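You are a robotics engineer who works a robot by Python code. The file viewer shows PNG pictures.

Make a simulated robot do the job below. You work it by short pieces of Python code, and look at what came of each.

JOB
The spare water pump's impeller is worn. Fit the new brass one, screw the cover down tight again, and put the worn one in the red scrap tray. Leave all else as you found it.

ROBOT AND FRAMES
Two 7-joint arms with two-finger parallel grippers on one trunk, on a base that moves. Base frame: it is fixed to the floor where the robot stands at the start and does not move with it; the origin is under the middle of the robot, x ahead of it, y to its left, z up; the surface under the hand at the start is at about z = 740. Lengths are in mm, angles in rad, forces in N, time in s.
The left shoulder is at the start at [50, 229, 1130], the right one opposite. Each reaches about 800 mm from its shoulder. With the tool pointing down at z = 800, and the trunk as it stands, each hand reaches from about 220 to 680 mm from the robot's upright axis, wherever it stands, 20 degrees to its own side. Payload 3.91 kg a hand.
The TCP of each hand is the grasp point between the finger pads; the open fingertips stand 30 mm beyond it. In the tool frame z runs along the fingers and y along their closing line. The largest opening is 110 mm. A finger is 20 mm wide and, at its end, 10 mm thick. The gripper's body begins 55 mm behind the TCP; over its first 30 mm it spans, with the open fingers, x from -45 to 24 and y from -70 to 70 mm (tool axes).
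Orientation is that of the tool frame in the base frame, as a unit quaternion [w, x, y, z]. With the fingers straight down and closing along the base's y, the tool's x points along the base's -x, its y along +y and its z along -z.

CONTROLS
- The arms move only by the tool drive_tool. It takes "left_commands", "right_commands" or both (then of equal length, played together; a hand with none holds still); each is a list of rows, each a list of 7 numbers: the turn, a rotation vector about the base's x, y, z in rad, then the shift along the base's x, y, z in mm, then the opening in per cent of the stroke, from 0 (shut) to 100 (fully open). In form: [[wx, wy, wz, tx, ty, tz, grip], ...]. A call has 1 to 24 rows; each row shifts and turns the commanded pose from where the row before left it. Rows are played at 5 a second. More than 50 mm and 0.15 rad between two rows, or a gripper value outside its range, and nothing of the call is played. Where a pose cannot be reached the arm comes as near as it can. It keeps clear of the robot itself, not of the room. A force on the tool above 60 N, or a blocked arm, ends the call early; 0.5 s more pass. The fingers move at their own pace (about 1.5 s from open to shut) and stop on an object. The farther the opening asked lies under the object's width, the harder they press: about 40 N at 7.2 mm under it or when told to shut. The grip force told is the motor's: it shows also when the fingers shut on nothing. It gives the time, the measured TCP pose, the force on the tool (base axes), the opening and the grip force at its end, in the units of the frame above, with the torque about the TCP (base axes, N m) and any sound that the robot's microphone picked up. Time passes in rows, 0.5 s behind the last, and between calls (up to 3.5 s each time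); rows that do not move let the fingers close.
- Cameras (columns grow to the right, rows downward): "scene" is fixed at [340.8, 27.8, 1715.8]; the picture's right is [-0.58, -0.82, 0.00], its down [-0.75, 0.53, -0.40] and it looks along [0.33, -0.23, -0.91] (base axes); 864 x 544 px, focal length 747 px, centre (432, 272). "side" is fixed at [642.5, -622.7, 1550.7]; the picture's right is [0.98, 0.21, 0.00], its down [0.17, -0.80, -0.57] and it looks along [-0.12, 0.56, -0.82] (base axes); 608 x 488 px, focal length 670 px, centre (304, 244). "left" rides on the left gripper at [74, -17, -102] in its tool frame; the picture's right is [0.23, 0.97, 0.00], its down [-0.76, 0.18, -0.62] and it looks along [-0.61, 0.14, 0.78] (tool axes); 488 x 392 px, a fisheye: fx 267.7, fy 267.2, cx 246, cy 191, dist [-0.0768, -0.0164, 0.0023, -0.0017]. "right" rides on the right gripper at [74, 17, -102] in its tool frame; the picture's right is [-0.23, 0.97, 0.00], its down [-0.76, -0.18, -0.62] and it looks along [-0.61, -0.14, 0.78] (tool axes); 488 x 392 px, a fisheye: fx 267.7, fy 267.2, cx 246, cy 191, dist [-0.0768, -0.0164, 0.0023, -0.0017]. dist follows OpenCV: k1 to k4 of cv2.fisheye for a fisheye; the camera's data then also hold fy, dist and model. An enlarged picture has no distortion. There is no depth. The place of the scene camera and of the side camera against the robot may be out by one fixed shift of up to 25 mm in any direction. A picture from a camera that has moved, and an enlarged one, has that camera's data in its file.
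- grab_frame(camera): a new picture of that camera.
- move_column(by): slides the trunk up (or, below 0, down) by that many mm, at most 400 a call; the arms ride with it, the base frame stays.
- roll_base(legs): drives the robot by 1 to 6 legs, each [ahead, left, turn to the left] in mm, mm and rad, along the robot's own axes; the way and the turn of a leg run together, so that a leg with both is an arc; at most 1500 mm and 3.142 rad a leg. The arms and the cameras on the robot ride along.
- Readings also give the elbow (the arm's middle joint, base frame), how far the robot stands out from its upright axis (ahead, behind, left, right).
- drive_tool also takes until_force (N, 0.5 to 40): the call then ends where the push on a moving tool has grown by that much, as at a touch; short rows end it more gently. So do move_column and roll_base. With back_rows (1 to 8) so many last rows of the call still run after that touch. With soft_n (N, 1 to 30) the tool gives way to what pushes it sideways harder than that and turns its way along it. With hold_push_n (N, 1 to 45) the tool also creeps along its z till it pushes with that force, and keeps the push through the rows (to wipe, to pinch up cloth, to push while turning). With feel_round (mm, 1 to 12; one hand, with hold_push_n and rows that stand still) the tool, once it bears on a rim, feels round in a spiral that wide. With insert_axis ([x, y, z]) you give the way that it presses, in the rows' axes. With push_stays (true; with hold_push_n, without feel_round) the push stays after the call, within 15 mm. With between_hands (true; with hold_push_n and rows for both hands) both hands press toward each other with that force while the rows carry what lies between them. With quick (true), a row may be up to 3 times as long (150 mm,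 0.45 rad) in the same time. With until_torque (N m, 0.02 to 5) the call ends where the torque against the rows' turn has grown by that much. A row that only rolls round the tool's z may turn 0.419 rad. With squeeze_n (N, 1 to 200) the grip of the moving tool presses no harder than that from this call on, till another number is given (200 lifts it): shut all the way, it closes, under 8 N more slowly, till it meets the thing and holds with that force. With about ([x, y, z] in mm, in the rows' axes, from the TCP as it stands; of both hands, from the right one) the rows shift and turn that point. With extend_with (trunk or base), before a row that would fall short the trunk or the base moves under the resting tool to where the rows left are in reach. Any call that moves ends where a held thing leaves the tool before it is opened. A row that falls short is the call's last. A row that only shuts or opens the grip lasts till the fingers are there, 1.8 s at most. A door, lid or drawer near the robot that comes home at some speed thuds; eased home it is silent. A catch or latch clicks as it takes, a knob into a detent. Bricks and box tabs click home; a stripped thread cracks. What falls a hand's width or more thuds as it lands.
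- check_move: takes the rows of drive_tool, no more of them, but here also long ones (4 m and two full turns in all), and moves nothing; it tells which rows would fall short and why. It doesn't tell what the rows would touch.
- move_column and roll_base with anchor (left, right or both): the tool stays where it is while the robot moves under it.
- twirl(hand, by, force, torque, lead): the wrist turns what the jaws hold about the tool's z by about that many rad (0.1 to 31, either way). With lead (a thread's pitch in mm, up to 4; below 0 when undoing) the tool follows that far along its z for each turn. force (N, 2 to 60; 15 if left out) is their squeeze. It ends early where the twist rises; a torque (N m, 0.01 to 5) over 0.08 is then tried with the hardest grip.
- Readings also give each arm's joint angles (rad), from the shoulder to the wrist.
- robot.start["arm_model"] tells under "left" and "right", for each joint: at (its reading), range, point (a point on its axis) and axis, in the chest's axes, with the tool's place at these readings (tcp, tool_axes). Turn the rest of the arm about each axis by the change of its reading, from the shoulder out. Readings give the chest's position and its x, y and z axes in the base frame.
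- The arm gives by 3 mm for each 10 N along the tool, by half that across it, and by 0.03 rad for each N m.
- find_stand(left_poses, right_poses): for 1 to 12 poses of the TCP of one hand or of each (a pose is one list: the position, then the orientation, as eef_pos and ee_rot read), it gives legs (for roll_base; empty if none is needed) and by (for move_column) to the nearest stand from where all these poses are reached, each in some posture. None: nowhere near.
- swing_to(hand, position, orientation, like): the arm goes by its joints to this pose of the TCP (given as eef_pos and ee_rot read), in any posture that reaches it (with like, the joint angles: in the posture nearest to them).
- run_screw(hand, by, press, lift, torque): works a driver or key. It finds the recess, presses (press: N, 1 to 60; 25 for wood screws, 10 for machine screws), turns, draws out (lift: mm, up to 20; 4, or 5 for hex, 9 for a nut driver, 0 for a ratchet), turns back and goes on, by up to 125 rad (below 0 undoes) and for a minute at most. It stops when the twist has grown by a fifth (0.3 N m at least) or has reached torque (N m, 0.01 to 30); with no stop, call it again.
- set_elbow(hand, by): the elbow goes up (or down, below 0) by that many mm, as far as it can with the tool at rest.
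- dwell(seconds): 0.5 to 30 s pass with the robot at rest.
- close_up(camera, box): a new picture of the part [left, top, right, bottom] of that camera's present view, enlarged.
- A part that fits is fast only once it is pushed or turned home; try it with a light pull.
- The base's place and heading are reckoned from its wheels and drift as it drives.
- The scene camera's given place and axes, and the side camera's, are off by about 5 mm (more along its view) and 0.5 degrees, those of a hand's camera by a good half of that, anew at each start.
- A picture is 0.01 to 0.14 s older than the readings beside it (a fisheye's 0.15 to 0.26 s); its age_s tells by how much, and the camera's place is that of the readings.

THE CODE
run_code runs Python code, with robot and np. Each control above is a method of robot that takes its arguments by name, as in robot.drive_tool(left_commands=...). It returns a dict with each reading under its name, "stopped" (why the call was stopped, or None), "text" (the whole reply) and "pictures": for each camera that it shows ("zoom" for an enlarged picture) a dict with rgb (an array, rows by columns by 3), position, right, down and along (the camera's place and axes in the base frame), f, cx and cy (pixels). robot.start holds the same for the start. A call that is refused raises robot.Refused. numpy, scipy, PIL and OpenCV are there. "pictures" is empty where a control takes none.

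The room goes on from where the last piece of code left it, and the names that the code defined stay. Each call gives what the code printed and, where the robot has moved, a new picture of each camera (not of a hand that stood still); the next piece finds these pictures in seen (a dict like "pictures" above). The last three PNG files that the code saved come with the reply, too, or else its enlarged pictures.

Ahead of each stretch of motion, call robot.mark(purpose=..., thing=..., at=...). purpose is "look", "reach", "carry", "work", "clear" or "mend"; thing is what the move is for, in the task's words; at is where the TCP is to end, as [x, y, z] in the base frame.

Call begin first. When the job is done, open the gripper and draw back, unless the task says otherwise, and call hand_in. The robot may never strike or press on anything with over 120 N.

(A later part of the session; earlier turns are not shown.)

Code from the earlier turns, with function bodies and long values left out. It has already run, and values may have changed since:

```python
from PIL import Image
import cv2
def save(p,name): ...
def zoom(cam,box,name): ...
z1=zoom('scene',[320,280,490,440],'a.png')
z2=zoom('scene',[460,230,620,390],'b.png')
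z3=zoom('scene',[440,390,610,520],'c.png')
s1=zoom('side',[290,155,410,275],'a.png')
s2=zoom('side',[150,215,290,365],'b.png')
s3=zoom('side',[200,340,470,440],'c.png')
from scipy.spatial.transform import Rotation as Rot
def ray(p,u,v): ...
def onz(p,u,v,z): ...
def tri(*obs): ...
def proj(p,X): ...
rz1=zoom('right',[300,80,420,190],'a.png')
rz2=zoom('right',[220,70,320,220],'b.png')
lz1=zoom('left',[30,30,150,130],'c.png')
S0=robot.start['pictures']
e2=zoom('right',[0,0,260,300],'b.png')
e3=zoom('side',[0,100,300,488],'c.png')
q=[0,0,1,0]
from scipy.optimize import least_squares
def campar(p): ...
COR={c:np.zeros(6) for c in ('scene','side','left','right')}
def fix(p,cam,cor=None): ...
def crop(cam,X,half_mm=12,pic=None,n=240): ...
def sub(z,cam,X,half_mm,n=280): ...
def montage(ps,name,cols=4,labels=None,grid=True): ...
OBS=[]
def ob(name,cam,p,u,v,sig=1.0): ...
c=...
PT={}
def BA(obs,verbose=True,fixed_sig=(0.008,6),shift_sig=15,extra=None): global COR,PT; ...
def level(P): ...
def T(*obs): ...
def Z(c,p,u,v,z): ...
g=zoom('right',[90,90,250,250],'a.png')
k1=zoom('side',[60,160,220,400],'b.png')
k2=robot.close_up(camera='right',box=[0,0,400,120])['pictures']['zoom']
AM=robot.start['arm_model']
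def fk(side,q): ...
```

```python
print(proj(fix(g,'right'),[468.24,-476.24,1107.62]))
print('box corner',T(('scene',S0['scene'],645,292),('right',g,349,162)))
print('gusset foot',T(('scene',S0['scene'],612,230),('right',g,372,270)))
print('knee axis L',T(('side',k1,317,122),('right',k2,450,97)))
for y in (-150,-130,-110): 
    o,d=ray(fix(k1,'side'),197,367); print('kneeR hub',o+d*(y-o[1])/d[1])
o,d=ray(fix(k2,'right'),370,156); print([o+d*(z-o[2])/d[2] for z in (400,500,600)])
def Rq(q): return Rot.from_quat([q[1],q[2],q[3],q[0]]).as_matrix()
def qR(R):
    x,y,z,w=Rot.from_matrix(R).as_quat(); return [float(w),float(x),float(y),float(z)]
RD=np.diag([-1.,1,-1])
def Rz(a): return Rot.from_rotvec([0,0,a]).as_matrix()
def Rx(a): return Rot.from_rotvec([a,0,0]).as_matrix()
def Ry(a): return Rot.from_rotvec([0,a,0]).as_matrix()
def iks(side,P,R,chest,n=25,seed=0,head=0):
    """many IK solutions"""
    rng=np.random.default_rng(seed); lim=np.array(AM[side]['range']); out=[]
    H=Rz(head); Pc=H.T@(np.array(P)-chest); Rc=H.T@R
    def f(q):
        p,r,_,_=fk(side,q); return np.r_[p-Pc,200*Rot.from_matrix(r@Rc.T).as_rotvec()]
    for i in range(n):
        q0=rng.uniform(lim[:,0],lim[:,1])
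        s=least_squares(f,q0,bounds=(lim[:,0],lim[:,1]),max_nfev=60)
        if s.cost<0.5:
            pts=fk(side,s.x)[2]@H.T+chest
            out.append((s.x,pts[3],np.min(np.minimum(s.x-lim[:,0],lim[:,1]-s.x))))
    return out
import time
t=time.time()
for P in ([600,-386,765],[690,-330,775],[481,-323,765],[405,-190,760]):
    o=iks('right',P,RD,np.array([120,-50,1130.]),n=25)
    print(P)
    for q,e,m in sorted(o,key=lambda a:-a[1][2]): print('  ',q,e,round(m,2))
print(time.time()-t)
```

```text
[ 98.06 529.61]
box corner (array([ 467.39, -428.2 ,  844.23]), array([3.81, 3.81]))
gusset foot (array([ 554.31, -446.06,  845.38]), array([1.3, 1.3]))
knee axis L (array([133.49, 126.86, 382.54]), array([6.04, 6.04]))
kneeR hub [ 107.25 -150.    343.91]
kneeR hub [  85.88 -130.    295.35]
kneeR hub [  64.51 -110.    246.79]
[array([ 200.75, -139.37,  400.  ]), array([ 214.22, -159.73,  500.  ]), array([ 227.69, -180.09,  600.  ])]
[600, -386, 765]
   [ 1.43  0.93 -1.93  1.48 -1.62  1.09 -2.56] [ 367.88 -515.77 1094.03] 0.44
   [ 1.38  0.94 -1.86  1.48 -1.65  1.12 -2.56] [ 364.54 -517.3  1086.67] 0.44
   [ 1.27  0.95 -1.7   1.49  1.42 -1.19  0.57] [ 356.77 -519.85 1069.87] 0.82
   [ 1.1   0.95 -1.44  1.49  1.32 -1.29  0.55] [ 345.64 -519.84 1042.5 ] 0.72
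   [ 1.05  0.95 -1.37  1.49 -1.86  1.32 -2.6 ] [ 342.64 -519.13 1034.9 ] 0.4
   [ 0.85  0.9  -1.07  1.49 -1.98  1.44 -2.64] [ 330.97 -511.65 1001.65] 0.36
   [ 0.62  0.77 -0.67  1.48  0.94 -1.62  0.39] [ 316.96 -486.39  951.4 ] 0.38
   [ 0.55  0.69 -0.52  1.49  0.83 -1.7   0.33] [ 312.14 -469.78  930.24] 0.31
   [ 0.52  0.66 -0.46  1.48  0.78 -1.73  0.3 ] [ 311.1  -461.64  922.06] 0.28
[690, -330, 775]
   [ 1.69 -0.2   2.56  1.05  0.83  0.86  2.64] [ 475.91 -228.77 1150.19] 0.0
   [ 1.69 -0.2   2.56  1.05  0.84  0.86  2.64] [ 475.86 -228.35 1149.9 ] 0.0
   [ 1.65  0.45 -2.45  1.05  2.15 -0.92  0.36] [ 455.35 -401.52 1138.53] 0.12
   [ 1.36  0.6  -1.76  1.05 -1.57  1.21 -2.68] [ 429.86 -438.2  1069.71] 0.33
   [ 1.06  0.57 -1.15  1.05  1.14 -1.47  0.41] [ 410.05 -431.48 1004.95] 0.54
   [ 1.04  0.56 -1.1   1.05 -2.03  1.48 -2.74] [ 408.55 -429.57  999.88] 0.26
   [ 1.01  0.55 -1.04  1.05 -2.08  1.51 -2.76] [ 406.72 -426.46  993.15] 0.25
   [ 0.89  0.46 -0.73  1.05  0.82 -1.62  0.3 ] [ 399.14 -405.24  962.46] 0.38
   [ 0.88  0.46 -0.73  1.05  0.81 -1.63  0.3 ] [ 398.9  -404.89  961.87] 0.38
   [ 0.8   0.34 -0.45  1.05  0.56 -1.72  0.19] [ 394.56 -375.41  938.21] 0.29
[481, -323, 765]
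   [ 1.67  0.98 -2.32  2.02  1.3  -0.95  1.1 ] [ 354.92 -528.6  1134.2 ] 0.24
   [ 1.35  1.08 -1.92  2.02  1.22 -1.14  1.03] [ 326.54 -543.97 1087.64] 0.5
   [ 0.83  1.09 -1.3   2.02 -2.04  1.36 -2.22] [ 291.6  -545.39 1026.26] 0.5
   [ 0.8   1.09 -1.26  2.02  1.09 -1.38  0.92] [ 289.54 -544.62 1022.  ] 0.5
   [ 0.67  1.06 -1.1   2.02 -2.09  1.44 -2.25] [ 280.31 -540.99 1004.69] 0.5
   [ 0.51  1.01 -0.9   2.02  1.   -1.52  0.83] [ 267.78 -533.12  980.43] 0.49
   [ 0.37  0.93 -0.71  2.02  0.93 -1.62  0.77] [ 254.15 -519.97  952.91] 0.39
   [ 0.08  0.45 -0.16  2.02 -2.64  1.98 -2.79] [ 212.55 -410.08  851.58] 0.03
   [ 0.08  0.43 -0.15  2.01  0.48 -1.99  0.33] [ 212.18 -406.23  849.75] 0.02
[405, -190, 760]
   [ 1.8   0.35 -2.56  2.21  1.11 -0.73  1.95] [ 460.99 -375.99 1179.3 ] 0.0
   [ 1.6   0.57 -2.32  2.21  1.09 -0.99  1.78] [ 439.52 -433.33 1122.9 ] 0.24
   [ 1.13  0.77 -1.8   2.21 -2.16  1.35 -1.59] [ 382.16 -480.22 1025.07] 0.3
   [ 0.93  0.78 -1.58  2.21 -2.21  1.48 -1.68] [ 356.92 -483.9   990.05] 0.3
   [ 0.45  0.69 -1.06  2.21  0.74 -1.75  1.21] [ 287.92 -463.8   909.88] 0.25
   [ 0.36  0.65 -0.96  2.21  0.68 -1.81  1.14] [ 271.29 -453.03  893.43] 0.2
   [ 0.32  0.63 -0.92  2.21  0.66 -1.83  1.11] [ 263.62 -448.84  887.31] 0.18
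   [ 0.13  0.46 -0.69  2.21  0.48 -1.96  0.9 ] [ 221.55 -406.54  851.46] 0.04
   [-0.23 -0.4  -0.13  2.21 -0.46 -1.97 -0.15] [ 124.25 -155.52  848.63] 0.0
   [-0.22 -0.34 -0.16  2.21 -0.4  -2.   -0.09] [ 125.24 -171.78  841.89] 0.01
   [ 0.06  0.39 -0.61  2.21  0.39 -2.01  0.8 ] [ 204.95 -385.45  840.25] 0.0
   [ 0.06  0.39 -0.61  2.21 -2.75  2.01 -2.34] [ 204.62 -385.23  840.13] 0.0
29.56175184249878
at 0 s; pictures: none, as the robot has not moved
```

```python
def rotm(a,t):
    K=np.array([[0,-a[2],a[1]],[a[2],0,-a[0]],[-a[1],a[0],0]]); return np.eye(3)+np.sin(t)*K+(1-np.cos(t))*K@K
_M={s:(np.array(AM[s]['point']),np.array(AM[s]['axis'])/np.linalg.norm(AM[s]['axis'],axis=1)[:,None],np.array(AM[s]['at']),np.array(AM[s]['tcp']),np.array(AM[s]['tool_axes']).T,np.array(AM[s]['range'])) for s in AM}
def fk(side,q):
    P,A,at,tcp,ta,_=_M[side]; R=np.eye(3); t=np.zeros(3); pts=np.zeros((7,3)); axs=np.zeros((7,3))
    for i in range(7):
        pts[i]=R@P[i]+t; axs[i]=R@A[i]; Ri=rotm(A[i],q[i]-at[i]); t=R@(P[i]-Ri@P[i])+t; R=R@Ri
    return R@tcp+t,R@ta,pts,axs
def ik(side,P,R,chest,head,q0,it=150,cen=0.05):
    lim=_M[side][5]; H=Rz(head); Pc=H.T@(np.array(P)-chest); Rc=H.T@R; q=np.array(q0,float)
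    mid=lim.mean(1); half=(lim[:,1]-lim[:,0])/2
    for k in range(it):
        p,r,pts,ax=fk(side,q)
        e=np.r_[(Pc-p)/300,Rot.from_matrix(Rc@r.T).as_rotvec()]
        J=np.r_[np.cross(ax,p-pts).T/300,ax.T]
        Jp=J.T@np.linalg.inv(J@J.T+1e-3*np.eye(6))
        n=np.linalg.norm(e); 
        dq=Jp@(e*min(1,0.2/max(n,1e-9)))
        if k<it-10: dq+=(np.eye(7)-Jp@J)@(-cen*4*((q-mid)/half)**5)
        q=np.clip(q+dq,lim[:,0],lim[:,1])
    p,r,pts,ax=fk(side,q)
    return q,np.linalg.norm(Pc-p),pts@H.T+chest,np.min(np.minimum(q-lim[:,0],lim[:,1]-q))
def boardclear(pts):
    # distance of upper arm / forearm axis from the sign (leaning plate)
    B=np.array([[468+a,-476+0.06*a-0.3*b,1108-b] for a in range(0,250,15) for b in range(0,260,15)])
    L=np.r_[np.linspace(pts[1],pts[3],15),np.linspace(pts[3],pts[5],15)]
    return np.min(np.linalg.norm(B[:,None]-L[None],axis=2))
qr=[1.2,0.8,-1.6,1.6,1.3,-1.2,0.6]; ql=robot.start['left_joint angles']
for chest,head in [((135,20,1130.),-0.25),((135,0,1130.),-0.2)]:
    chest=np.array(chest); print(chest,head)
    for nm,P,R in [('pick',[406,-185,762],Rz(1.5)@RD),('hand',[470,-110,1000],Rx(.785)@Rz(1.57)@RD),('A',[627,-131,930],RD),('B',[554,-170,930],RD),('C',[557,-88,930],RD),('h1',[601,-300,772],RD),('h3',[600,-386,772],RD),('tray',[690,-320,775],Ry(-.2)@RD),('imp',[481,-323,765],RD),('cov',[440,-220,775],RD)]:
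        q,e,pts,m=ik('right',P,R,chest,head,qr); print(' R',nm,q,round(e,1),pts[3],round(m,2),round(boardclear(pts)))
    for nm,P,R in [('hand',[470,-60,1025],Rx(-.785)@RD),('A',[627,-131,1100],Rz(1.5)@RD),('B',[554,-170,1100],Rz(1.5)@RD),('C',[557,-88,1100],Rz(1.5)@RD),('park',[560,100,1100],Rz(1.5)@RD)]:
        q,e,pts,m=ik('left',P,R,chest,head,ql); print(' L',nm,q,round(e,1),pts[3],round(m,2))
```

```text
[ 135.   20. 1130.] -0.25
 R pick [ 1.03  0.74 -1.64  2.12  1.   -1.43 -0.31] 0.0 [ 280.87 -453.09 1004.61] 0.39 192
 R hand [ 1.15  0.77 -1.06  2.08  1.85 -1.24 -0.62] 0.0 [ 287.9  -465.21 1042.98] 0.44 149
 R A [ 1.6   0.23 -1.64  1.31  1.61 -1.51  0.83] 0.0 [ 411.11 -339.27 1136.52] 0.49 151
 R B [ 1.63  0.48 -1.68  1.71  1.61 -1.48  0.98] 0.0 [ 370.38 -406.44 1145.38] 0.52 126
 R C [ 1.64  0.26 -1.68  1.63  1.63 -1.47  1.11] 0.0 [ 407.14 -346.85 1148.25] 0.53 148
 R h1 [ 1.18  0.57 -1.47  1.3   1.28 -1.37  0.49] 0.0 [ 334.16 -421.58 1027.41] 0.64 128
 R h3 [ 1.16  0.66 -1.41  1.17  1.31 -1.36  0.26] 0.0 [ 312.76 -442.1  1029.96] 0.65 92
 R tray [ 1.14  0.4  -1.28  0.94  1.13 -1.23  0.28] 0.0 [ 362.18 -379.34 1012.33] 0.78 142
 R imp [ 1.04  0.92 -1.45  1.8   1.18 -1.35  0.66] 0.0 [ 239.26 -485.5  1028.6 ] 0.66 146
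 R cov [ 1.09  0.79 -1.59  2.04  1.1  -1.41  1.04] 0.0 [ 275.4  -464.78 1022.02] 0.48 181
 L hand [ 1.46  0.77 -1.34  2.33 -1.72  0.97 -1.3 ] 0.0 [ 517.92  366.85 1108.99] 0.19
 L A [ 2.01  0.01 -1.76  1.02 -1.11  1.65 -0.41] 0.0 [ 510.31  144.18 1257.27] 0.36
 L B [ 2.05 -0.06 -1.73  1.16 -1.06  1.6  -0.2 ] 0.0 [ 496.68  124.49 1270.09] 0.34
 L C [ 2.1   0.22 -1.74  1.49 -1.06  1.57 -0.17] 0.0 [ 510.91  208.97 1280.77] 0.44
 L park [ 2.15  0.81 -1.75  1.93 -1.11  1.67 -0.29] 0.0 [ 478.56  386.92 1251.86] 0.34
[ 135.    0. 1130.] -0.2
 R pick [ 1.03  0.73 -1.65  2.15  0.99 -1.44 -0.22] 0.0 [ 304.97 -463.49 1002.31] 0.36 168
 R hand [ 1.15  0.79 -1.06  2.13  1.81 -1.21 -0.54] 0.0 [ 307.55 -480.39 1043.92] 0.39 134
 R A [ 1.6   0.26 -1.65  1.36  1.61 -1.51  0.9 ] 0.0 [ 425.47 -353.11 1137.77] 0.5 133
 R B [ 1.64  0.5  -1.68  1.76  1.61 -1.48  1.05] 0.0 [ 387.86 -418.95 1146.17] 0.53 106
 R C [ 1.64  0.27 -1.69  1.65  1.63 -1.47  1.18] 0.0 [ 423.84 -355.75 1149.02] 0.54 135
 R h1 [ 1.17  0.62 -1.48  1.38  1.28 -1.37  0.57] 0.0 [ 345.12 -442.85 1028.24] 0.64 111
 R h3 [ 1.14  0.73 -1.41  1.27  1.3  -1.35  0.35] 0.0 [ 319.21 -467.13 1031.61] 0.65 78
 R tray [ 1.13  0.47 -1.3   1.05  1.13 -1.24  0.38] 0.0 [ 368.95 -406.15 1012.12] 0.77 121
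 R imp [ 1.01  0.96 -1.45  1.87  1.16 -1.35  0.74] 0.0 [ 253.41 -504.69 1028.85] 0.64 136
 R cov [ 1.08  0.8  -1.59  2.08  1.08 -1.42  1.12] 0.0 [ 296.63 -478.19 1020.19] 0.44 162
 L hand [ 1.45  0.78 -1.33  2.32 -1.66  0.97 -1.38] 0.0 [ 497.95  369.1  1107.09] 0.19
 L A [ 2.01  0.01 -1.76  1.03 -1.1   1.65 -0.44] 0.0 [ 502.51  140.9  1258.6 ] 0.36
 L B [ 2.06 -0.06 -1.72  1.19 -1.05  1.6  -0.23] 0.0 [ 490.06  123.27 1272.4 ] 0.34
 L C [ 2.1   0.21 -1.74  1.5  -1.05  1.57 -0.2 ] 0.0 [ 500.45  207.19 1281.72] 0.44
 L park [ 2.15  0.8  -1.75  1.91 -1.12  1.67 -0.35] 0.0 [ 461.21  381.46 1252.17] 0.34
at 0 s; pictures: none, as the robot has not moved
```

```python
chest0=np.array(robot.start['chest position'])
Pp=np.array([311,-133,910.]); Rp=Rz(1.75)@RD
for nm,qq in (('flip',qr),('plain',[1.2,0.8,-1.6,2,-1.9,1.3,-2.5])):
    q1,e,pts,m=ik('right',Pp,Rp,chest0,0,qq); print(nm,q1,e,m)
q1,e,pts,m=ik('right',Pp,Rp,chest0,0,qr)
q0=np.array(robot.start['right_joint angles'])
for s in np.linspace(0,1,11):
    p,r,pts,_=fk('right',q0+(q1-q0)*s); print(round(s,1),p+chest0,r[:,2],pts[3]+chest0)
print(T(('scene',S0['scene'],225,287),('side',S0['side'],507,177)))
```

```text
flip [ 1.59  0.77 -1.72  2.32  1.49 -1.47 -0.2 ] 3.639754730461873e-13 0.1909742629643305
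plain [ 1.73  0.75 -1.86  2.32 -1.61  1.36 -3.  ] 0.13335639235954183 0.0
0.0 [ 385.81 -326.09 1127.8 ] [ 0. -0. -1.] [ 124.36 -473.77 1306.91]
0.1 [ 390.92 -301.51 1125.24] [ 0.15  0.43 -0.89] [  86.79 -500.29 1277.5 ]
0.2 [ 409.87 -281.84 1145.85] [ 0.34  0.73 -0.59] [  62.45 -520.38 1237.7 ]
0.3 [ 437.6  -279.35 1172.54] [ 0.53  0.82 -0.22] [  54.05 -533.38 1192.71]
0.4 [ 469.95 -287.11 1182.07] [0.69 0.72 0.05] [  62.34 -538.9  1148.4 ]
0.5 [ 501.94 -283.25 1161.15] [0.81 0.58 0.11] [  86.01 -536.89 1110.53]
0.6 [ 521.93 -249.09 1113.14] [ 0.87  0.5  -0.03] [ 121.83 -527.59 1084.01]
0.7 [ 512.86 -187.63 1051.29] [ 0.8   0.52 -0.3 ] [ 165.19 -511.5  1072.3 ]
0.8 [ 464.96 -126.76  988.56] [ 0.59  0.53 -0.62] [ 210.63 -489.38 1077.05]
0.9 [ 388.53 -102.47  936.36] [ 0.28  0.37 -0.89] [ 252.64 -462.1  1098.  ]
1.0 [ 311. -133.  910.] [-0.  0. -1.] [ 286.22 -430.63 1133.09]
(array([778.12,   2.02, 840.45]), array([1.72, 1.72]))
at 0 s; pictures: none, as the robot has not moved
```

```python
ST={}
def upd(r,show=True,hands=('left','right')):
    ST.update({k:v for k,v in r.items() if k not in('pictures','text')})
    if show:
        print('stopped:',r.get('stopped'),'| t',r.get('clock'))
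        for h in hands:
            if h+'_eef_pos' in r:
                print(h,np.array(r[h+'_eef_pos']),np.round(r[h+'_ee_rot'],4).tolist(),'F',np.array(r[h+'_contact_force']),'T',r[h+'_ft_torque'],'open',r[h+'_opening'],'grip',r[h+'_finger_force'],'\n   q',np.array(r[h+'_joint angles']),'elbow',r[h+'_elbow'])
    return r
upd(robot.start,False)
robot.mark(purpose='reach',thing='screwdriver',at=[406,-190,910])
r=upd(robot.swing_to(hand='right',position=Pp.tolist(),orientation=qR(Rp),like=q1.tolist()))
print(r['text'])
if r['stopped'] is None:
    r=robot.roll_base(legs=[[134,32,-0.25]]); upd(r,False); print(r['text'])
```

```text
stopped: None | t 4.4
left [ 511.1  138.5 1136.7] [0.0, 0.0, 1.0, 0.0] F [ 0.5 -0.2 -0.2] T [-0.02, 0.0, -0.02] open 110.3 grip 0.0 
   q [ 1.92  0.46 -1.48  1.3  -1.32  1.88 -2.24] elbow [316.4, 346.9, 1229.0]
right [ 310.8 -132.4  909.3] [0.0, 0.767, -0.641, 0.001] F [-0.4  0.9  0.5] T [0.02, -0.04, 0.02] open 110.1 grip 0.0 
   q [ 1.55  0.78 -1.67  2.33  1.48 -1.5  -0.2 ] elbow [285.8, -432.7, 1123.1]
clock: 4.4
left_eef_pos: [511.1, 138.5, 1136.7]
left_ee_rot: [0.0, 0.0, 1.0, 0.0]
left_contact_force: [0.5, -0.2, -0.2]
left_ft_torque: [-0.02, 0.0, -0.02]
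left_opening: 110.3
left_finger_force: 0.0
left_joint angles: [1.92, 0.459, -1.482, 1.304, -1.323, 1.881, -2.244]
left_elbow: [316.4, 346.9, 1229.0]
right_eef_pos: [310.8, -132.4, 909.3]
right_ee_rot: [0.0, 0.767, -0.641, 0.001]
right_contact_force: [-0.4, 0.9, 0.5]
right_ft_torque: [0.02, -0.04, 0.02]
right_opening: 110.1
right_finger_force: 0.0
right_joint angles: [1.55, 0.775, -1.665, 2.325, 1.484, -1.504, -0.195]
right_elbow: [285.8, -432.7, 1123.1]
trunk travel left (down, up): [-350.0, 153.0]
robot x, y, heading: [3.4, -0.6, 0.003]
stands out: [559.0, 295.0, 414.0, 493.0]
chest position: [-0.3, -0.5, 1129.2]
chest axes: [[1.0, 0.0, 0.0], [0.0, 1.0, 0.0001], [0.0, -0.0001, 1.0]]
clock: 6.0
left_eef_pos: [663.1, 24.8, 1135.7]
left_ee_rot: [0.0, 0.123, 0.992, 0.0]
left_contact_force: [0.7, 0.8, -0.6]
left_ft_torque: [0.0, 0.01, 0.01]
left_opening: 110.3
left_finger_force: 0.1
left_joint angles: [1.92, 0.459, -1.482, 1.304, -1.323, 1.881, -2.244]
left_elbow: [527.1, 276.8, 1229.7]
right_eef_pos: [403.5, -190.4, 910.0]
right_ee_rot: [-0.001, -0.683, 0.731, -0.001]
right_contact_force: [-0.9, -0.1, 0.2]
right_ft_torque: [0.03, 0.01, -0.01]
right_opening: 110.1
right_finger_force: 0.0
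right_joint angles: [1.55, 0.775, -1.665, 2.323, 1.484, -1.503, -0.197]
right_elbow: [304.4, -471.3, 1121.8]
trunk travel left (down, up): [-349.0, 154.0]
robot x, y, heading: [131.8, 12.6, -0.247]
stands out: [559.0, 295.0, 414.0, 493.0]
chest position: [133.9, 15.6, 1128.5]
chest axes: [[0.9698, -0.2438, -0.0004], [0.2438, 0.9698, 0.0001], [0.0004, -0.0002, 1.0]]
at 6 s; pictures: scene, right, left, side
```

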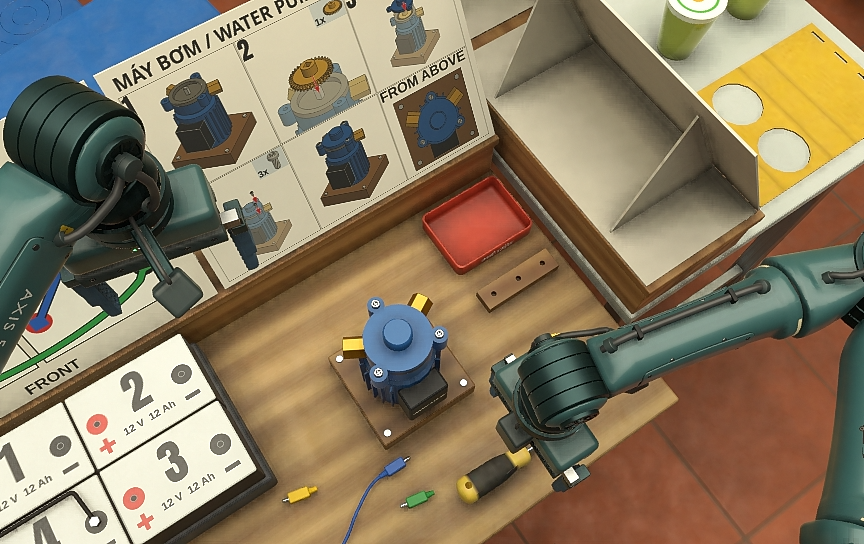

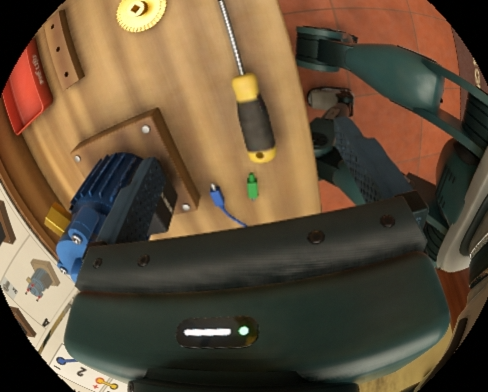

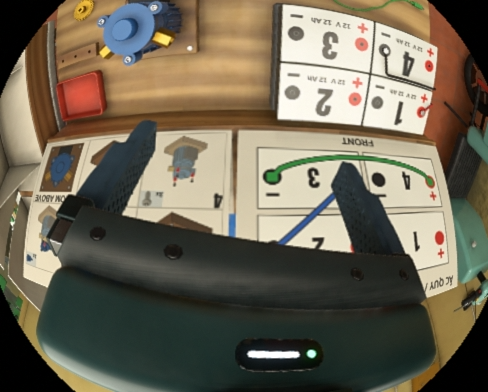

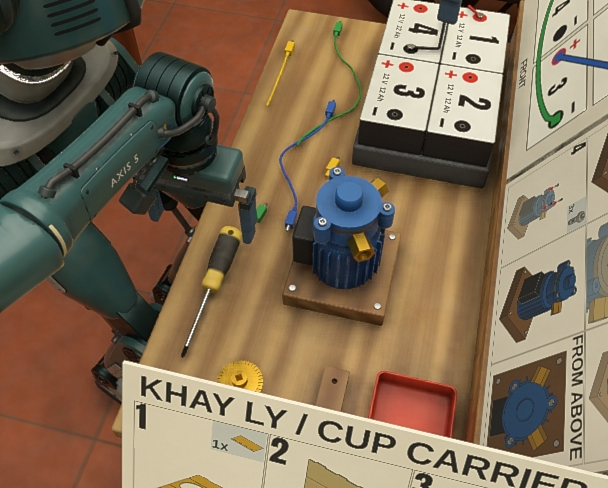

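```python
def view(cam,X,half_mm,n=240,base=None):
    base=seen[cam] if base is None else base
    bf=fix(base,cam); u,v=proj(bf,X); H,W=base['rgb'].shape[:2]
    d=np.linalg.norm(np.array(X)-bf['position']); hp=half_mm*base['f']/d*1.25
    hh=max(hp,H/12 if cam in('scene','side') else 20); hw=hh*(W/H if cam in('scene','side') else 1)
    u=min(max(u,hw),W-hw); v=min(max(v,hh),H-hh)
    z=robot.close_up(camera=cam,box=[int(round(u-hw)),int(round(v-hh)),int(round(u+hw)),int(round(v+hh))])['pictures']['zoom']
    s=sub(z,cam,X,half_mm,n); s['X']=np.array(X); s['zf']=z['f']; return s
print(seen.keys())
V1={}
for cam,names in (('left',['sA','sB','sC','b1','h1','h2','h3','imp']),('right',['b2','b3','b4','h1','h2','imp','hh','sA'])):
    for n in names: V1[cam,n]=view(cam,PT[n],14)
montage(list(V1.values()),'a.png',labels=[f'{k[0]} {k[1]} {round(v["zf"])}' for k,v in V1.items()])
```

```text
dict_keys(['scene', 'right', 'left', 'side'])
at 6 s; pictures: a.png
```

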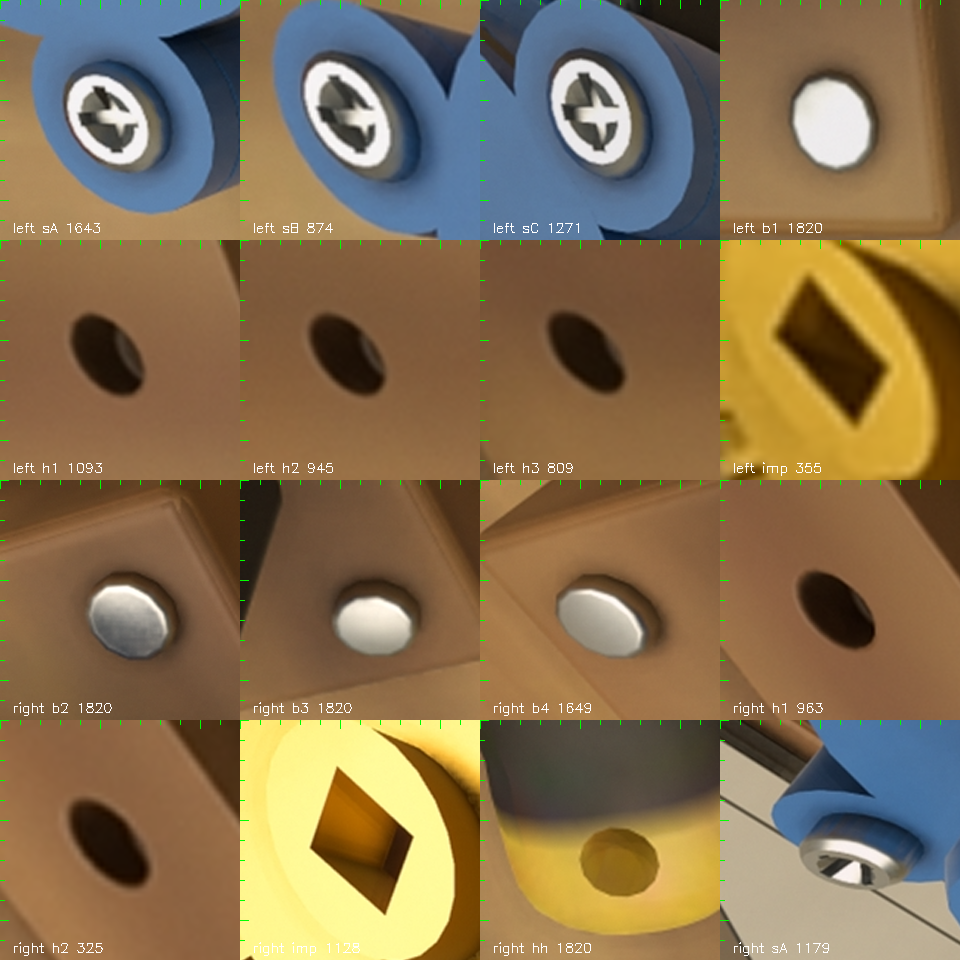

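```python
V2={}
for cam,names in (('scene',['sA','sB','sC','b1','b2','b3','h1','h2','h3','hh']),('side',['sA','sB','sC','b1','b2','b4','h1','imp','hh','tip'])):
    for n in names: V2[cam,n]=view(cam,PT[n],14)
montage(list(V2.values()),'a.png',cols=5,labels=[f'{k[0]} {k[1]} {round(v["zf"])}' for k,v in V2.items()])
```

```text
at 6 s; pictures: a.png
```

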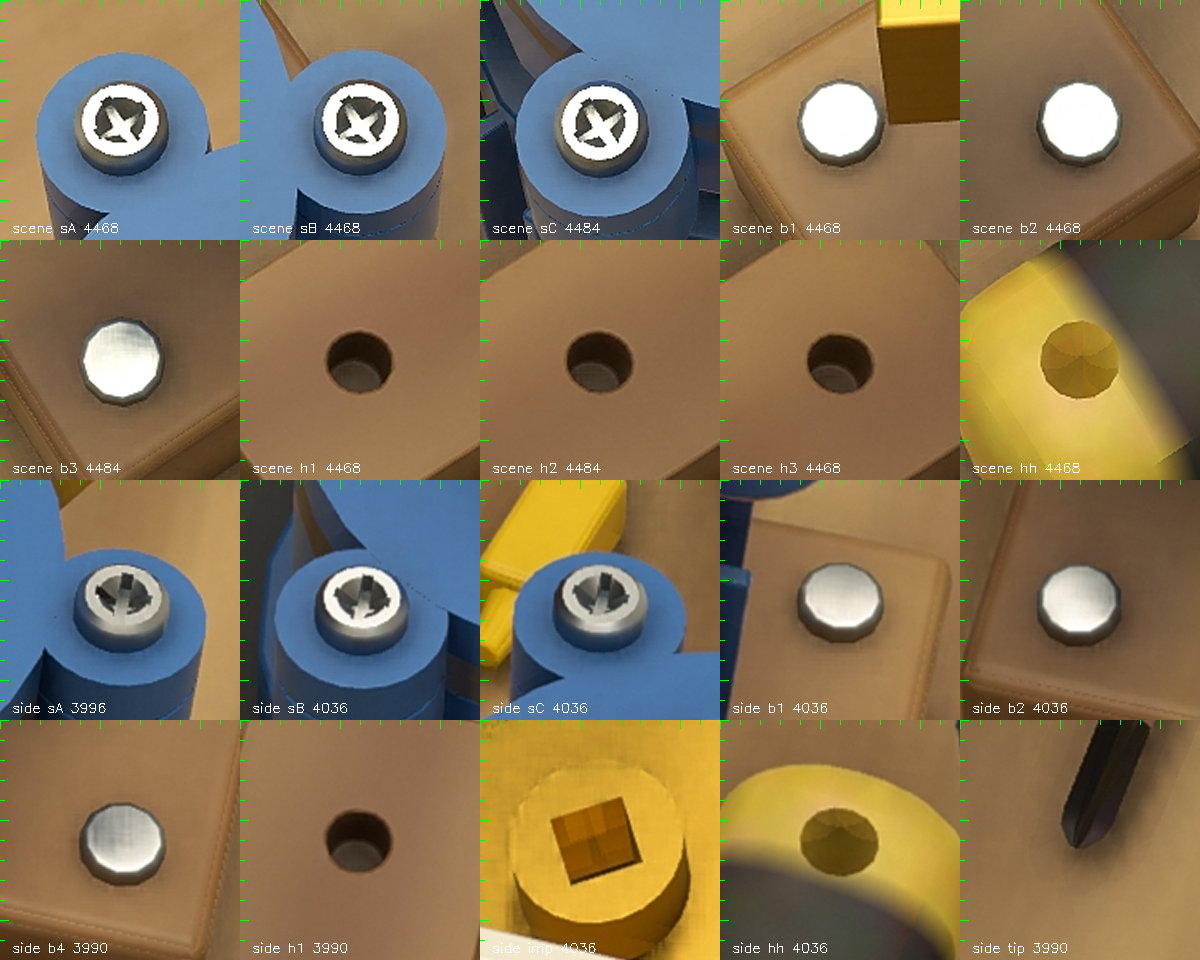

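```python
OB=[]   # name, cam, view id, picture, u, v, sigma px
def ob(name,cam,vid,p,u,v,sig): OB.append((name,cam,vid,{k:x for k,x in p.items() if k!='rgb'},u,v,sig))
for n,c,p,u,v,s in OBS:
    if c in('left','right'): ob(n,c,c+'0',p,u,v,1.0)
    elif n=='imp' and c=='scene': ob(n,c,None,p,u,v,0.8)
    elif n=='tip' and c=='scene': ob(n,c,None,p,u,v,1.5)
for (c,n),uv in zip(V1,[(109,120),(107,113),(112,114),(114,124),(107,115),(107,114),(106,112),(112,110.5),(128,141),(134,146),(121,142),(116,130),(110,123),(121.5,121.5),(139,142),(133,152)]):
    ob(n,c,c+'1',V1[c,n],*uv,1.5 if V1[c,n]['zf']>500 else 3)
for (c,n),uv in zip(V2,[(121,121),(121,120),(121,122),(120,119),(119,119),(122,120),(119,122),(119,121.5),(120,124),(120,120),(122,115),(122,117),(121,113),(120,116),(120,119),(122,118),(119,121),(116.75,120.5),(119,122),(116,126)]):
    ob(n,c,None,V2[c,n],*uv,1.2 if n!='tip' else 4)
VP={}; DR=np.zeros(3); SH=np.zeros(3)
from scipy.sparse import lil_matrix
def rv(w):
    t=np.linalg.norm(w); return np.eye(3) if t<1e-12 else rotm(w/t,t)
def BA(obs,verbose=True,extra=None,show=None):
    global DR,SH
    names=sorted({o[0] for o in obs}); cams=['scene','side','left','right']; vids=sorted({o[2] for o in obs if o[2]})
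    for n in names:
        if n not in PT: PT[n]=tri(*[(fix(o[3],o[1]),o[4],o[5]) for o in obs if o[0]==n])[0]
    x0=np.concatenate([np.concatenate([COR[c] for c in cams]),SH,DR,np.ravel([VP.get(v,np.zeros(6)) for v in vids]),np.ravel([PT[n] for n in names])])
    Rs={c:campar(S0[c])[1] for c in ('scene','side')}; nv=len(vids)
    pre=[campar(o[3]) for o in obs]
    def res(x,sep=False):
        cor={c:x[6*i:6*i+6] for i,c in enumerate(cams)}; sh=x[24:27]; dr=x[27:30]
        vp=dict(zip(vids,x[30:30+6*nv].reshape(-1,6))); P=dict(zip(names,x[30+6*nv:].reshape(-1,3)))
        cr={c:rv(cor[c][:3]) for c in cams}; vr={v:rv(vp[v][:3]) for v in vids}; Rd=rv(np.array([0,0,dr[2]]))
        r=[]
        for (n,c,vid,p,u,v,s),(o,R) in zip(obs,pre):
            o=o+R@cor[c][3:]; R=R@cr[c]
            if vid: o=o+vp[vid][3:]; R=vr[vid]@R
            if vid in('left0','right0'): o=Rd@o+[dr[0],dr[1],0]; R=Rd@R
            q=(P[n]-o)@R
            r.append([(p['cx']+p['f']*q[0]/q[2]-u)/s,(p['cy']+p['f']*q[1]/q[2]-v)/s])
        if sep: return np.array(r),cor,P,vp,dr,sh
        r=list(np.ravel(r))
        for c in ('scene','side'): r+=list(cor[c][:3]/0.008)+list((cor[c][3:]-Rs[c].T@sh)/6)
        for c in ('left','right'): r+=list(cor[c][:3]/0.004)+list(cor[c][3:]/2.5)
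        r+=list(sh/15)+list(dr/[4,4,0.006])
        for v in vids: r+=list(vp[v][:3]/0.0007)+list(vp[v][3:]/0.3)
        if extra: r+=list(extra(P))
        return np.array(r)
    xs=np.concatenate([np.tile([.001]*3+[1]*3,4),[1,1,1,1,1,.001],np.tile([.001]*3+[1]*3,nv),np.ones(3*len(names))])
    s=least_squares(res,x0,x_scale=xs,loss='soft_l1',f_scale=2,max_nfev=15)
    r,cor,P,vp,DR,SH=res(s.x,True); COR.update(cor); PT.update(P); VP.update(vp)
    C=np.linalg.inv(s.jac.T@s.jac); sd=np.sqrt(np.diag(C))[30+6*nv:].reshape(-1,3)
    if verbose:
        for c in cams: print(c,cor[c][:3]*1000,cor[c][3:])
        print('shift',SH,'drift',DR*[1,1,1000],'rms',np.sqrt(np.mean(np.square(r))))
        print({v:(vp[v]*[1000,1000,1000,1,1,1]).round(1).tolist() for v in vids})
        for n,e in zip(names,sd):
            if show is None or n in show: print(n,P[n],e)
        for o,e in zip(obs,r):
            if np.linalg.norm(e)>2.5: print('  res',o[0],o[1],o[2],e)
t=time.time(); BA(OB,extra=level); print(time.time()-t)
```

```text
scene [ 0.93 10.17  0.73] [23.14 -2.72  8.53]
side [-0.07 -2.21 -5.07] [-12.04  20.49  -6.79]
left [ 4.66 -2.17 -5.6 ] [ 1.74 -2.33  2.71]
right [-3.08  2.23  4.48] [-1.4  -2.68 -0.98]
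shift [ -3.79 -10.94  -2.81] drift [ 0.28  0.92 -2.45] rms 0.4594826986036659
{'left0': [-0.2, -0.1, -0.0, 0.0, -0.1, 0.1], 'left1': [0.0, 0.2, 0.1, 0.0, 0.1, -0.1], 'right0': [0.3, -0.3, 0.0, -0.0, 0.1, 0.4], 'right1': [-0.2, -0.2, -0.1, 0.1, -0.0, -0.4]}
b1 [638.32 -72.76 760.52] [1.46 1.33 2.57]
b2 [ 517.94 -187.42  760.45] [1.   0.94 2.57]
b3 [520.62 -69.74 760.62] [1.14 1.21 2.56]
b4 [ 635.16 -190.23  760.45] [1.33 1.12 2.58]
h1 [ 599.17 -300.94  743.54] [1.19 0.99 2.67]
h2 [ 598.06 -343.47  743.55] [1.2  1.02 2.67]
h3 [ 596.98 -385.94  743.52] [1.21 1.07 2.67]
hh [ 409.61 -115.59  759.22] [0.87 1.01 2.57]
imp [ 479.77 -323.88  746.08] [0.87 0.82 2.64]
sA [ 625.27 -131.32  899.99] [1.38 1.17 2.27]
sB [ 552.82 -170.84  899.99] [1.13 1.01 2.27]
sC [555.   -88.41 900.04] [1.22 1.16 2.26]
tip [ 395.77 -307.72  732.27] [0.79 0.84 2.79]
2.3382585048675537
at 6 s; pictures: none, as the robot has not moved
```

```python
# nominal mounts from the start readings
def toolpose(h):
    return np.array(ST[h+'_eef_pos']),Rq(ST[h+'_ee_rot'])
for h in('left','right'):
    P,R=toolpose(h); o,Rc=campar(seen[h]); print(h,R.T@(o-P),np.round(R.T@Rc,4).tolist())
    P,R=np.array(robot.start[h+'_eef_pos']),Rq(robot.start[h+'_ee_rot']); o,Rc=campar(S0[h]); print(h,R.T@(o-P),np.round(R.T@Rc,4).tolist())
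V3={}
for h in('right','left'):
    P,R=toolpose(h)
    for s in(-1,1): V3[h,s]=view(h,P+R@[0,s*57,22],24,n=400)
P,R=toolpose('right')
V3['side',1]=view('side',P+R@[0,-57,22],24,n=400)
V3['side',2]=view('side',P+R@[0,57,22],24,n=400)
def dots(p,Xs,col=(255,0,0),r=2):
    q=dict(p); q['rgb']=p['rgb'].copy(); f=fix(p,p['cam'])
    for X in Xs:
        u,v=proj(f,X); cv2.circle(q['rgb'],(int(round(u*16)),int(round(v*16))),r*16,col,-1,cv2.LINE_AA,4)
    return q
out=[]
for (c,s),p in V3.items():
    P,R=toolpose(c if c!='side' else 'right')
    out.append(dots(p,[P+R@[x,sg*y,z] for x in(-10,10) for y in(55,65) for z in(30,) for sg in(-1,1)]))
montage(out,'a.png',cols=3,labels=list(V3))
```

```text
left [  74.07  -16.28 -102.1 ] [[0.2283, -0.7611, -0.6072], [0.9736, 0.1782, 0.1427], [-0.0005, -0.6237, 0.7816]]
left [  73.6  -16.  -101.4] [[0.2275, -0.762, -0.6063], [0.9738, 0.1776, 0.1422], [-0.0007, -0.6228, 0.7824]]
right [  73.92   18.54 -102.49] [[-0.2258, -0.7604, -0.6089], [0.9742, -0.1764, -0.141], [-0.0002, -0.625, 0.7806]]
right [  74.04   17.75 -101.1 ] [[-0.2266, -0.7615, -0.6073], [0.974, -0.1763, -0.1424], [0.0013, -0.6237, 0.7816]]
at 6 s; pictures: a.png
```

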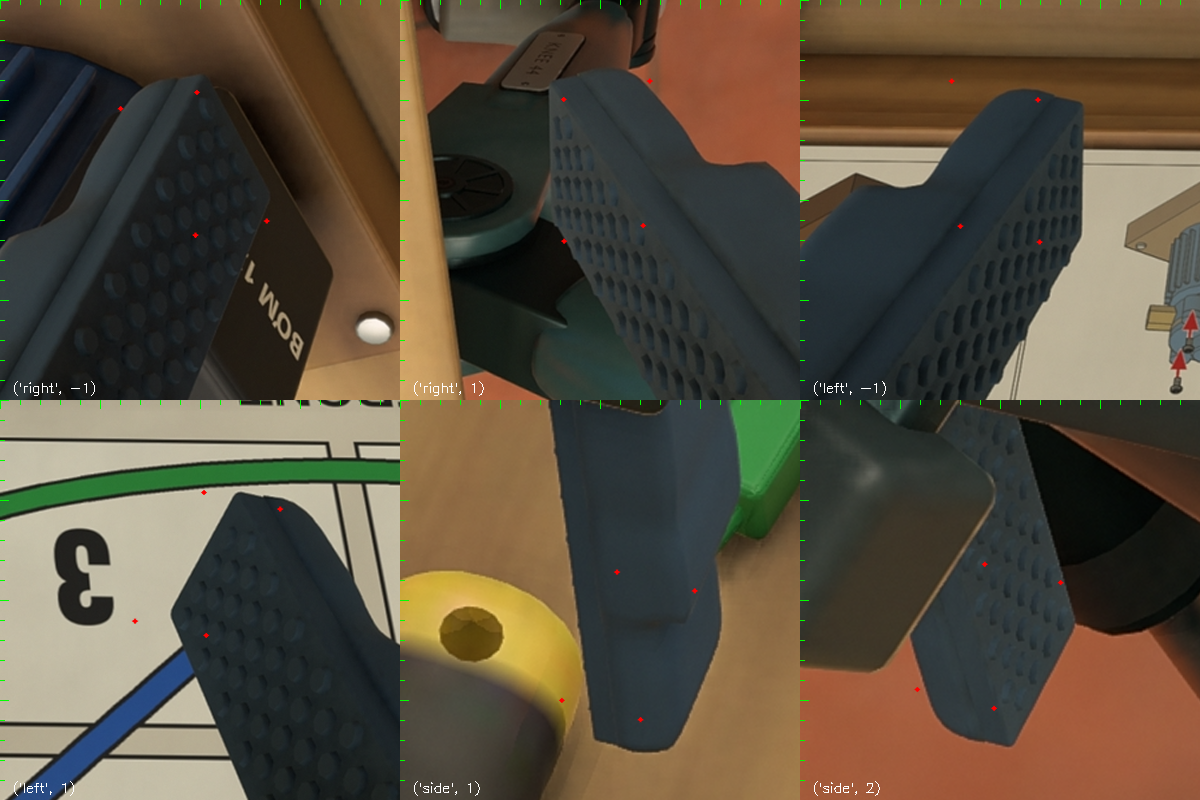

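```python
MLOG={'left':[],'right':[]}
def logm(h,st,pic):
    P,R=np.array(st[h+'_eef_pos']),Rq(st[h+'_ee_rot']); o,Rc=campar(pic); MLOG[h].append((R.T@(o-P),R.T@Rc))
for h in MLOG: logm(h,robot.start,S0[h]); logm(h,ST,seen[h])
def mount(h):
    Mi=np.diag([1,-1,1.]); Mc=np.diag([-1,1,1.]); o='left' if h=='right' else 'right'
    ps=[a for a,b in MLOG[h]]+[Mi@a for a,b in MLOG[o]]; rs=[b for a,b in MLOG[h]]+[Mi@b@Mc for a,b in MLOG[o]]
    U,_,Vt=np.linalg.svd(np.mean(rs,0)); return np.mean(ps,0),U@Vt
print(mount('right'))
def campose_tool(h,pic):
    o,Rc=campar(pic); m,Rm=mount(h); R=Rc@Rm.T; return o-R@m,R
FO=[] # finger observations: cam, picture, hand, tool pose, sign x, sign y, half opening,u,v,sig
def fob(cam,p,h,pic,sx,sy,op,u,v,sig=2,vid=None): FO.append((cam,{k:x for k,x in p.items() if k!='rgb'},h,{k:x for k,x in pic.items() if k!='rgb'},sx,sy,op/2,u,v,sig,vid))
for c,s,sx,uv in [('right',-1,1,(201,75)),('right',-1,-1,(270,199)),('right',1,1,(151,84)),('right',1,-1,(152,207)),('left',-1,1,(283,103)),('left',-1,-1,(282,235)),('left',1,1,(237,92)),('left',1,-1,(171,214))]:
    fob(c,V3[c,s],c,seen[c],sx,s,110.1,*uv)
fob('side',V3['side',1],'right',seen['right'],1,-1,110.1,195,340,3,'right1')
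fob('side',V3['side',2],'right',seen['right'],1,1,110.1,213,346,3,'right1')
fob('side',V3['side',2],'right',seen['right'],-1,1,110.1,275,226,3,'right1')
FG=np.array([10.,0,30])
def BA(obs,verbose=True,extra=None,show=None):
    global DR,SH,FG
    names=sorted({o[0] for o in obs}); cams=['scene','side','left','right']; vids=sorted({o[2] for o in obs if o[2]}|{f[10] for f in FO if f[10]})
    for n in names:
        if n not in PT: PT[n]=tri(*[(fix(o[3],o[1]),o[4],o[5]) for o in obs if o[0]==n])[0]
    x0=np.concatenate([np.concatenate([COR[c] for c in cams]),SH,DR,FG,np.ravel([VP.get(v,np.zeros(6)) for v in vids]),np.ravel([PT[n] for n in names])])
    Rs={c:campar(S0[c])[1] for c in ('scene','side')}; nv=len(vids)
    pre=[campar(o[3]) for o in obs]; fpre=[(campar(f[1]),campose_tool(f[2],f[3])) for f in FO]
    def res(x,sep=False):
        cor={c:x[6*i:6*i+6] for i,c in enumerate(cams)}; sh=x[24:27]; dr=x[27:30]; fg=x[30:33]
        vp=dict(zip(vids,x[33:33+6*nv].reshape(-1,6))); P=dict(zip(names,x[33+6*nv:].reshape(-1,3)))
        cr={c:rv(cor[c][:3]) for c in cams}; vr={v:rv(vp[v][:3]) for v in vids}; Rd=rv(np.array([0,0,dr[2]]))
        r=[]
        for (n,c,vid,p,u,v,s),(o,R) in zip(obs,pre):
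            o=o+R@cor[c][3:]; R=R@cr[c]
            if vid: o=o+vp[vid][3:]; R=vr[vid]@R
            if vid in('left0','right0'): o=Rd@o+[dr[0],dr[1],0]; R=Rd@R
            q=(P[n]-o)@R
            r.append([(p['cx']+p['f']*q[0]/q[2]-u)/s,(p['cy']+p['f']*q[1]/q[2]-v)/s])
        for (c,p,h,_,sx,sy,ho,u,v,s,vid),((o,R),(tp,tr)) in zip(FO,fpre):
            o=o+R@cor[c][3:]; R=R@cr[c]
            X=tp+tr@[sx*fg[0],sy*(ho+fg[1]),fg[2]]
            if vid: X=X+vp[vid][3:]
            q=(X-o)@R
            r.append([(p['cx']+p['f']*q[0]/q[2]-u)/s,(p['cy']+p['f']*q[1]/q[2]-v)/s])
        if sep: return np.array(r),cor,P,vp,dr,sh,fg
        r=list(np.ravel(r))
        for c in ('scene','side'): r+=list(cor[c][:3]/0.008)+list((cor[c][3:]-Rs[c].T@sh)/6)
        for c in ('left','right'): r+=list(cor[c][:3]/0.005)+list(cor[c][3:]/3)
        r+=list(sh/15)+list(dr/[4,4,0.006])+list((fg-[10,0,30])/[.7,.4,.7])
        for v in vids: r+=list(vp[v][:3]/0.0007)+list(vp[v][3:]/0.3)
        if extra: r+=list(extra(P))
        return np.array(r)
    xs=np.concatenate([np.tile([.001]*3+[1]*3,4),[1,1,1,1,1,.001,1,1,1],np.tile([.001]*3+[1]*3,nv),np.ones(3*len(names))])
    s=least_squares(res,x0,x_scale=xs,loss='soft_l1',f_scale=2,max_nfev=15)
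    r,cor,P,vp,DR,SH,FG=res(s.x,True); COR.update(cor); PT.update(P); VP.update(vp)
    C=np.linalg.inv(s.jac.T@s.jac); sd=np.sqrt(np.diag(C))[33+6*nv:].reshape(-1,3)
    if verbose:
        for c in cams: print(c,cor[c][:3]*1000,cor[c][3:])
        print('shift',SH,'drift',DR*[1,1,1000],'finger',FG,'rms',np.sqrt(np.mean(np.square(r))))
        print({v:(vp[v]*[1000,1000,1000,1,1,1]).round(1).tolist() for v in vids})
        for n,e in zip(names,sd):
            if show is None or n in show: print(n,P[n],e)
        for o,e in zip(list(obs)+[('finger',f[0],f[4:6]) for f in FO],r):
            if np.linalg.norm(e)>2.2: print('  res',o[0],o[1],o[2],e)
BA(OB,extra=level)
sd1=view('right',[404,-205,742],115,n=700)
sd2=view('side',[404,-205,742],115,n=700)
save(sd1,'a.png'); save(sd2,'b.png')
```

```text
(array([  73.9 ,   17.14, -101.77]), array([[-0.23, -0.76, -0.61],
       [ 0.97, -0.18, -0.14],
       [ 0.  , -0.62,  0.78]]))
scene [ 0.38 14.26  2.36] [23.39 -3.4  11.51]
side [-0.71 -2.67 -1.49] [-15.32  16.75  -4.58]
left [ 6.7  -5.16 -5.06] [-1.77 -2.66  0.1 ]
right [-2.21 -2.82  6.02] [ 1.54 -0.45 -5.29]
shift [ -7.32 -18.12  -6.36] drift [-0.11 -0.04 -2.56] finger [ 9.63  1.05 33.07] rms 0.6064560850911965
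{'left0': [0.3, -0.3, 0.2, 0.2, 0.1, -0.0], 'left1': [-0.1, 0.7, -0.3, -0.4, 0.1, -0.0], 'right0': [-0.2, 0.3, 0.0, -0.2, -0.1, 0.1], 'right1': [0.6, 0.2, 0.2, 0.5, -0.0, -0.3]}
b1 [633.87 -76.15 768.5 ] [0.51 0.45 1.85]
b2 [ 514.53 -189.16  768.49] [0.43 0.4  1.85]
b3 [517.59 -72.83 768.56] [0.46 0.42 1.86]
b4 [ 630.54 -192.37  768.48] [0.49 0.45 1.86]
h1 [ 594.55 -301.76  751.77] [0.49 0.49 1.87]
h2 [ 593.33 -343.86  751.77] [0.52 0.54 1.88]
h3 [ 592.15 -385.91  751.74] [0.55 0.6  1.88]
hh [ 407.59 -117.85  767.47] [0.45 0.43 1.88]
imp [ 476.31 -323.98  754.29] [0.47 0.47 1.88]
sA [ 621.15 -133.69  906.29] [0.4  0.35 1.82]
sB [ 549.42 -172.57  906.35] [0.39 0.35 1.82]
sC [551.8  -91.05 906.41] [0.39 0.33 1.82]
tip [ 393.28 -307.9   740.99] [0.58 0.59 2.03]
  res finger right (-1, 1) [-0.13  4.42]
at 6 s; pictures: a.png, b.png
```

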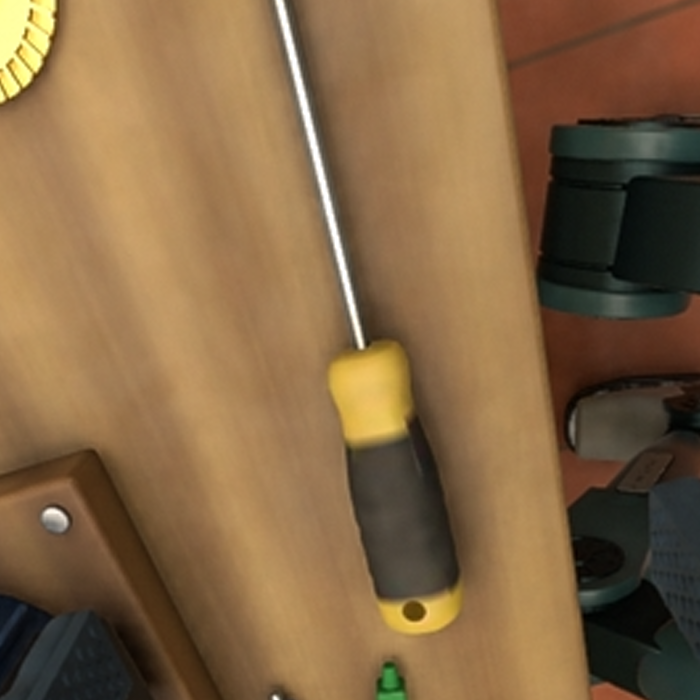

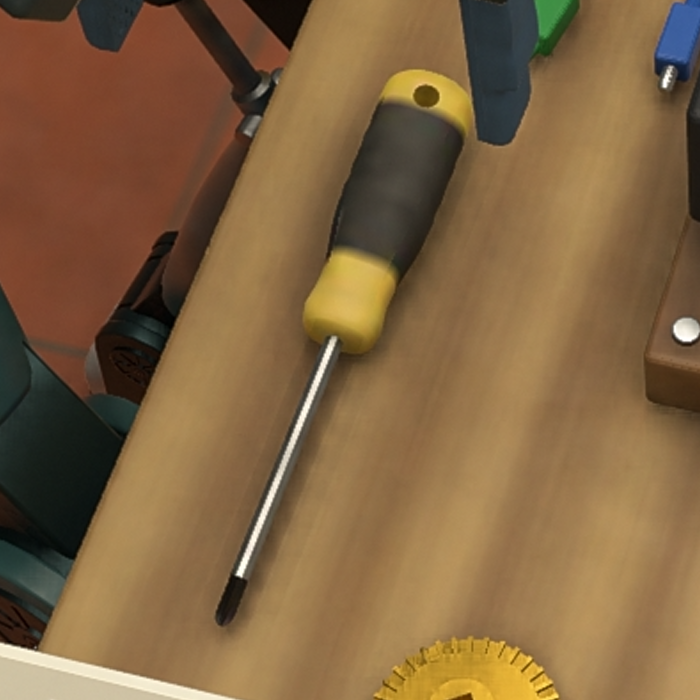

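```python
hd1=view('right',[406,-155,752],62,n=600); hd2=view('side',[406,-155,752],62,n=600); hd3=view('scene',[406,-155,752],62,n=600)
print(T(('right',sd1,362,350),('side',sd2,334,339),('scene',z3,445,255)))
root=T(('right',sd1,362,350),('side',sd2,334,339),('scene',z3,445,255))[0]
def line_from(*obs):
    Ns=[];ds=[]
    for c,p,a,b in obs:
        o,d1=ray(fix(p,c),*a);_,d2=ray(fix(p,c),*b);n=np.cross(d1,d2);n/=np.linalg.norm(n);Ns.append(n);ds.append(n@o)
    Ns=np.array(Ns);d=np.linalg.svd(Ns)[2][-1]; x=np.linalg.lstsq(np.r_[Ns,[d]],np.r_[ds,0],rcond=None)[0]; return x,d
x,d=line_from(('right',sd1,(362,350),(281,0)),('side',sd2,(334,339),(226,622)),('scene',z3,(445,255),(706,86)))
if d[1]>0:d=-d
print(d,[x+d*(y-x[1])/d[1] for y in(-308,-207,-105)])
ax=lambda y:x+d*(y-x[1])/d[1]
side_dir=np.cross(d,[0,0,1]);side_dir/=np.linalg.norm(side_dir)
Xs=[ax(y)+s*side_dir for y in range(-100,-215,-10) for s in(-15,0,15)]
montage([dots(p,Xs) for p in(hd1,hd2,hd3)],'a.png',cols=3)
```

```text
(array([ 399.48, -206.22,  749.99]), array([0.59, 0.48, 0.65]))
[-0.06 -0.99 -0.1 ] [array([ 393.47, -308.  ,  737.43]), array([ 399.37, -207.  ,  748.09]), array([ 405.32, -105.  ,  758.85])]
at 6 s; pictures: a.png
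```

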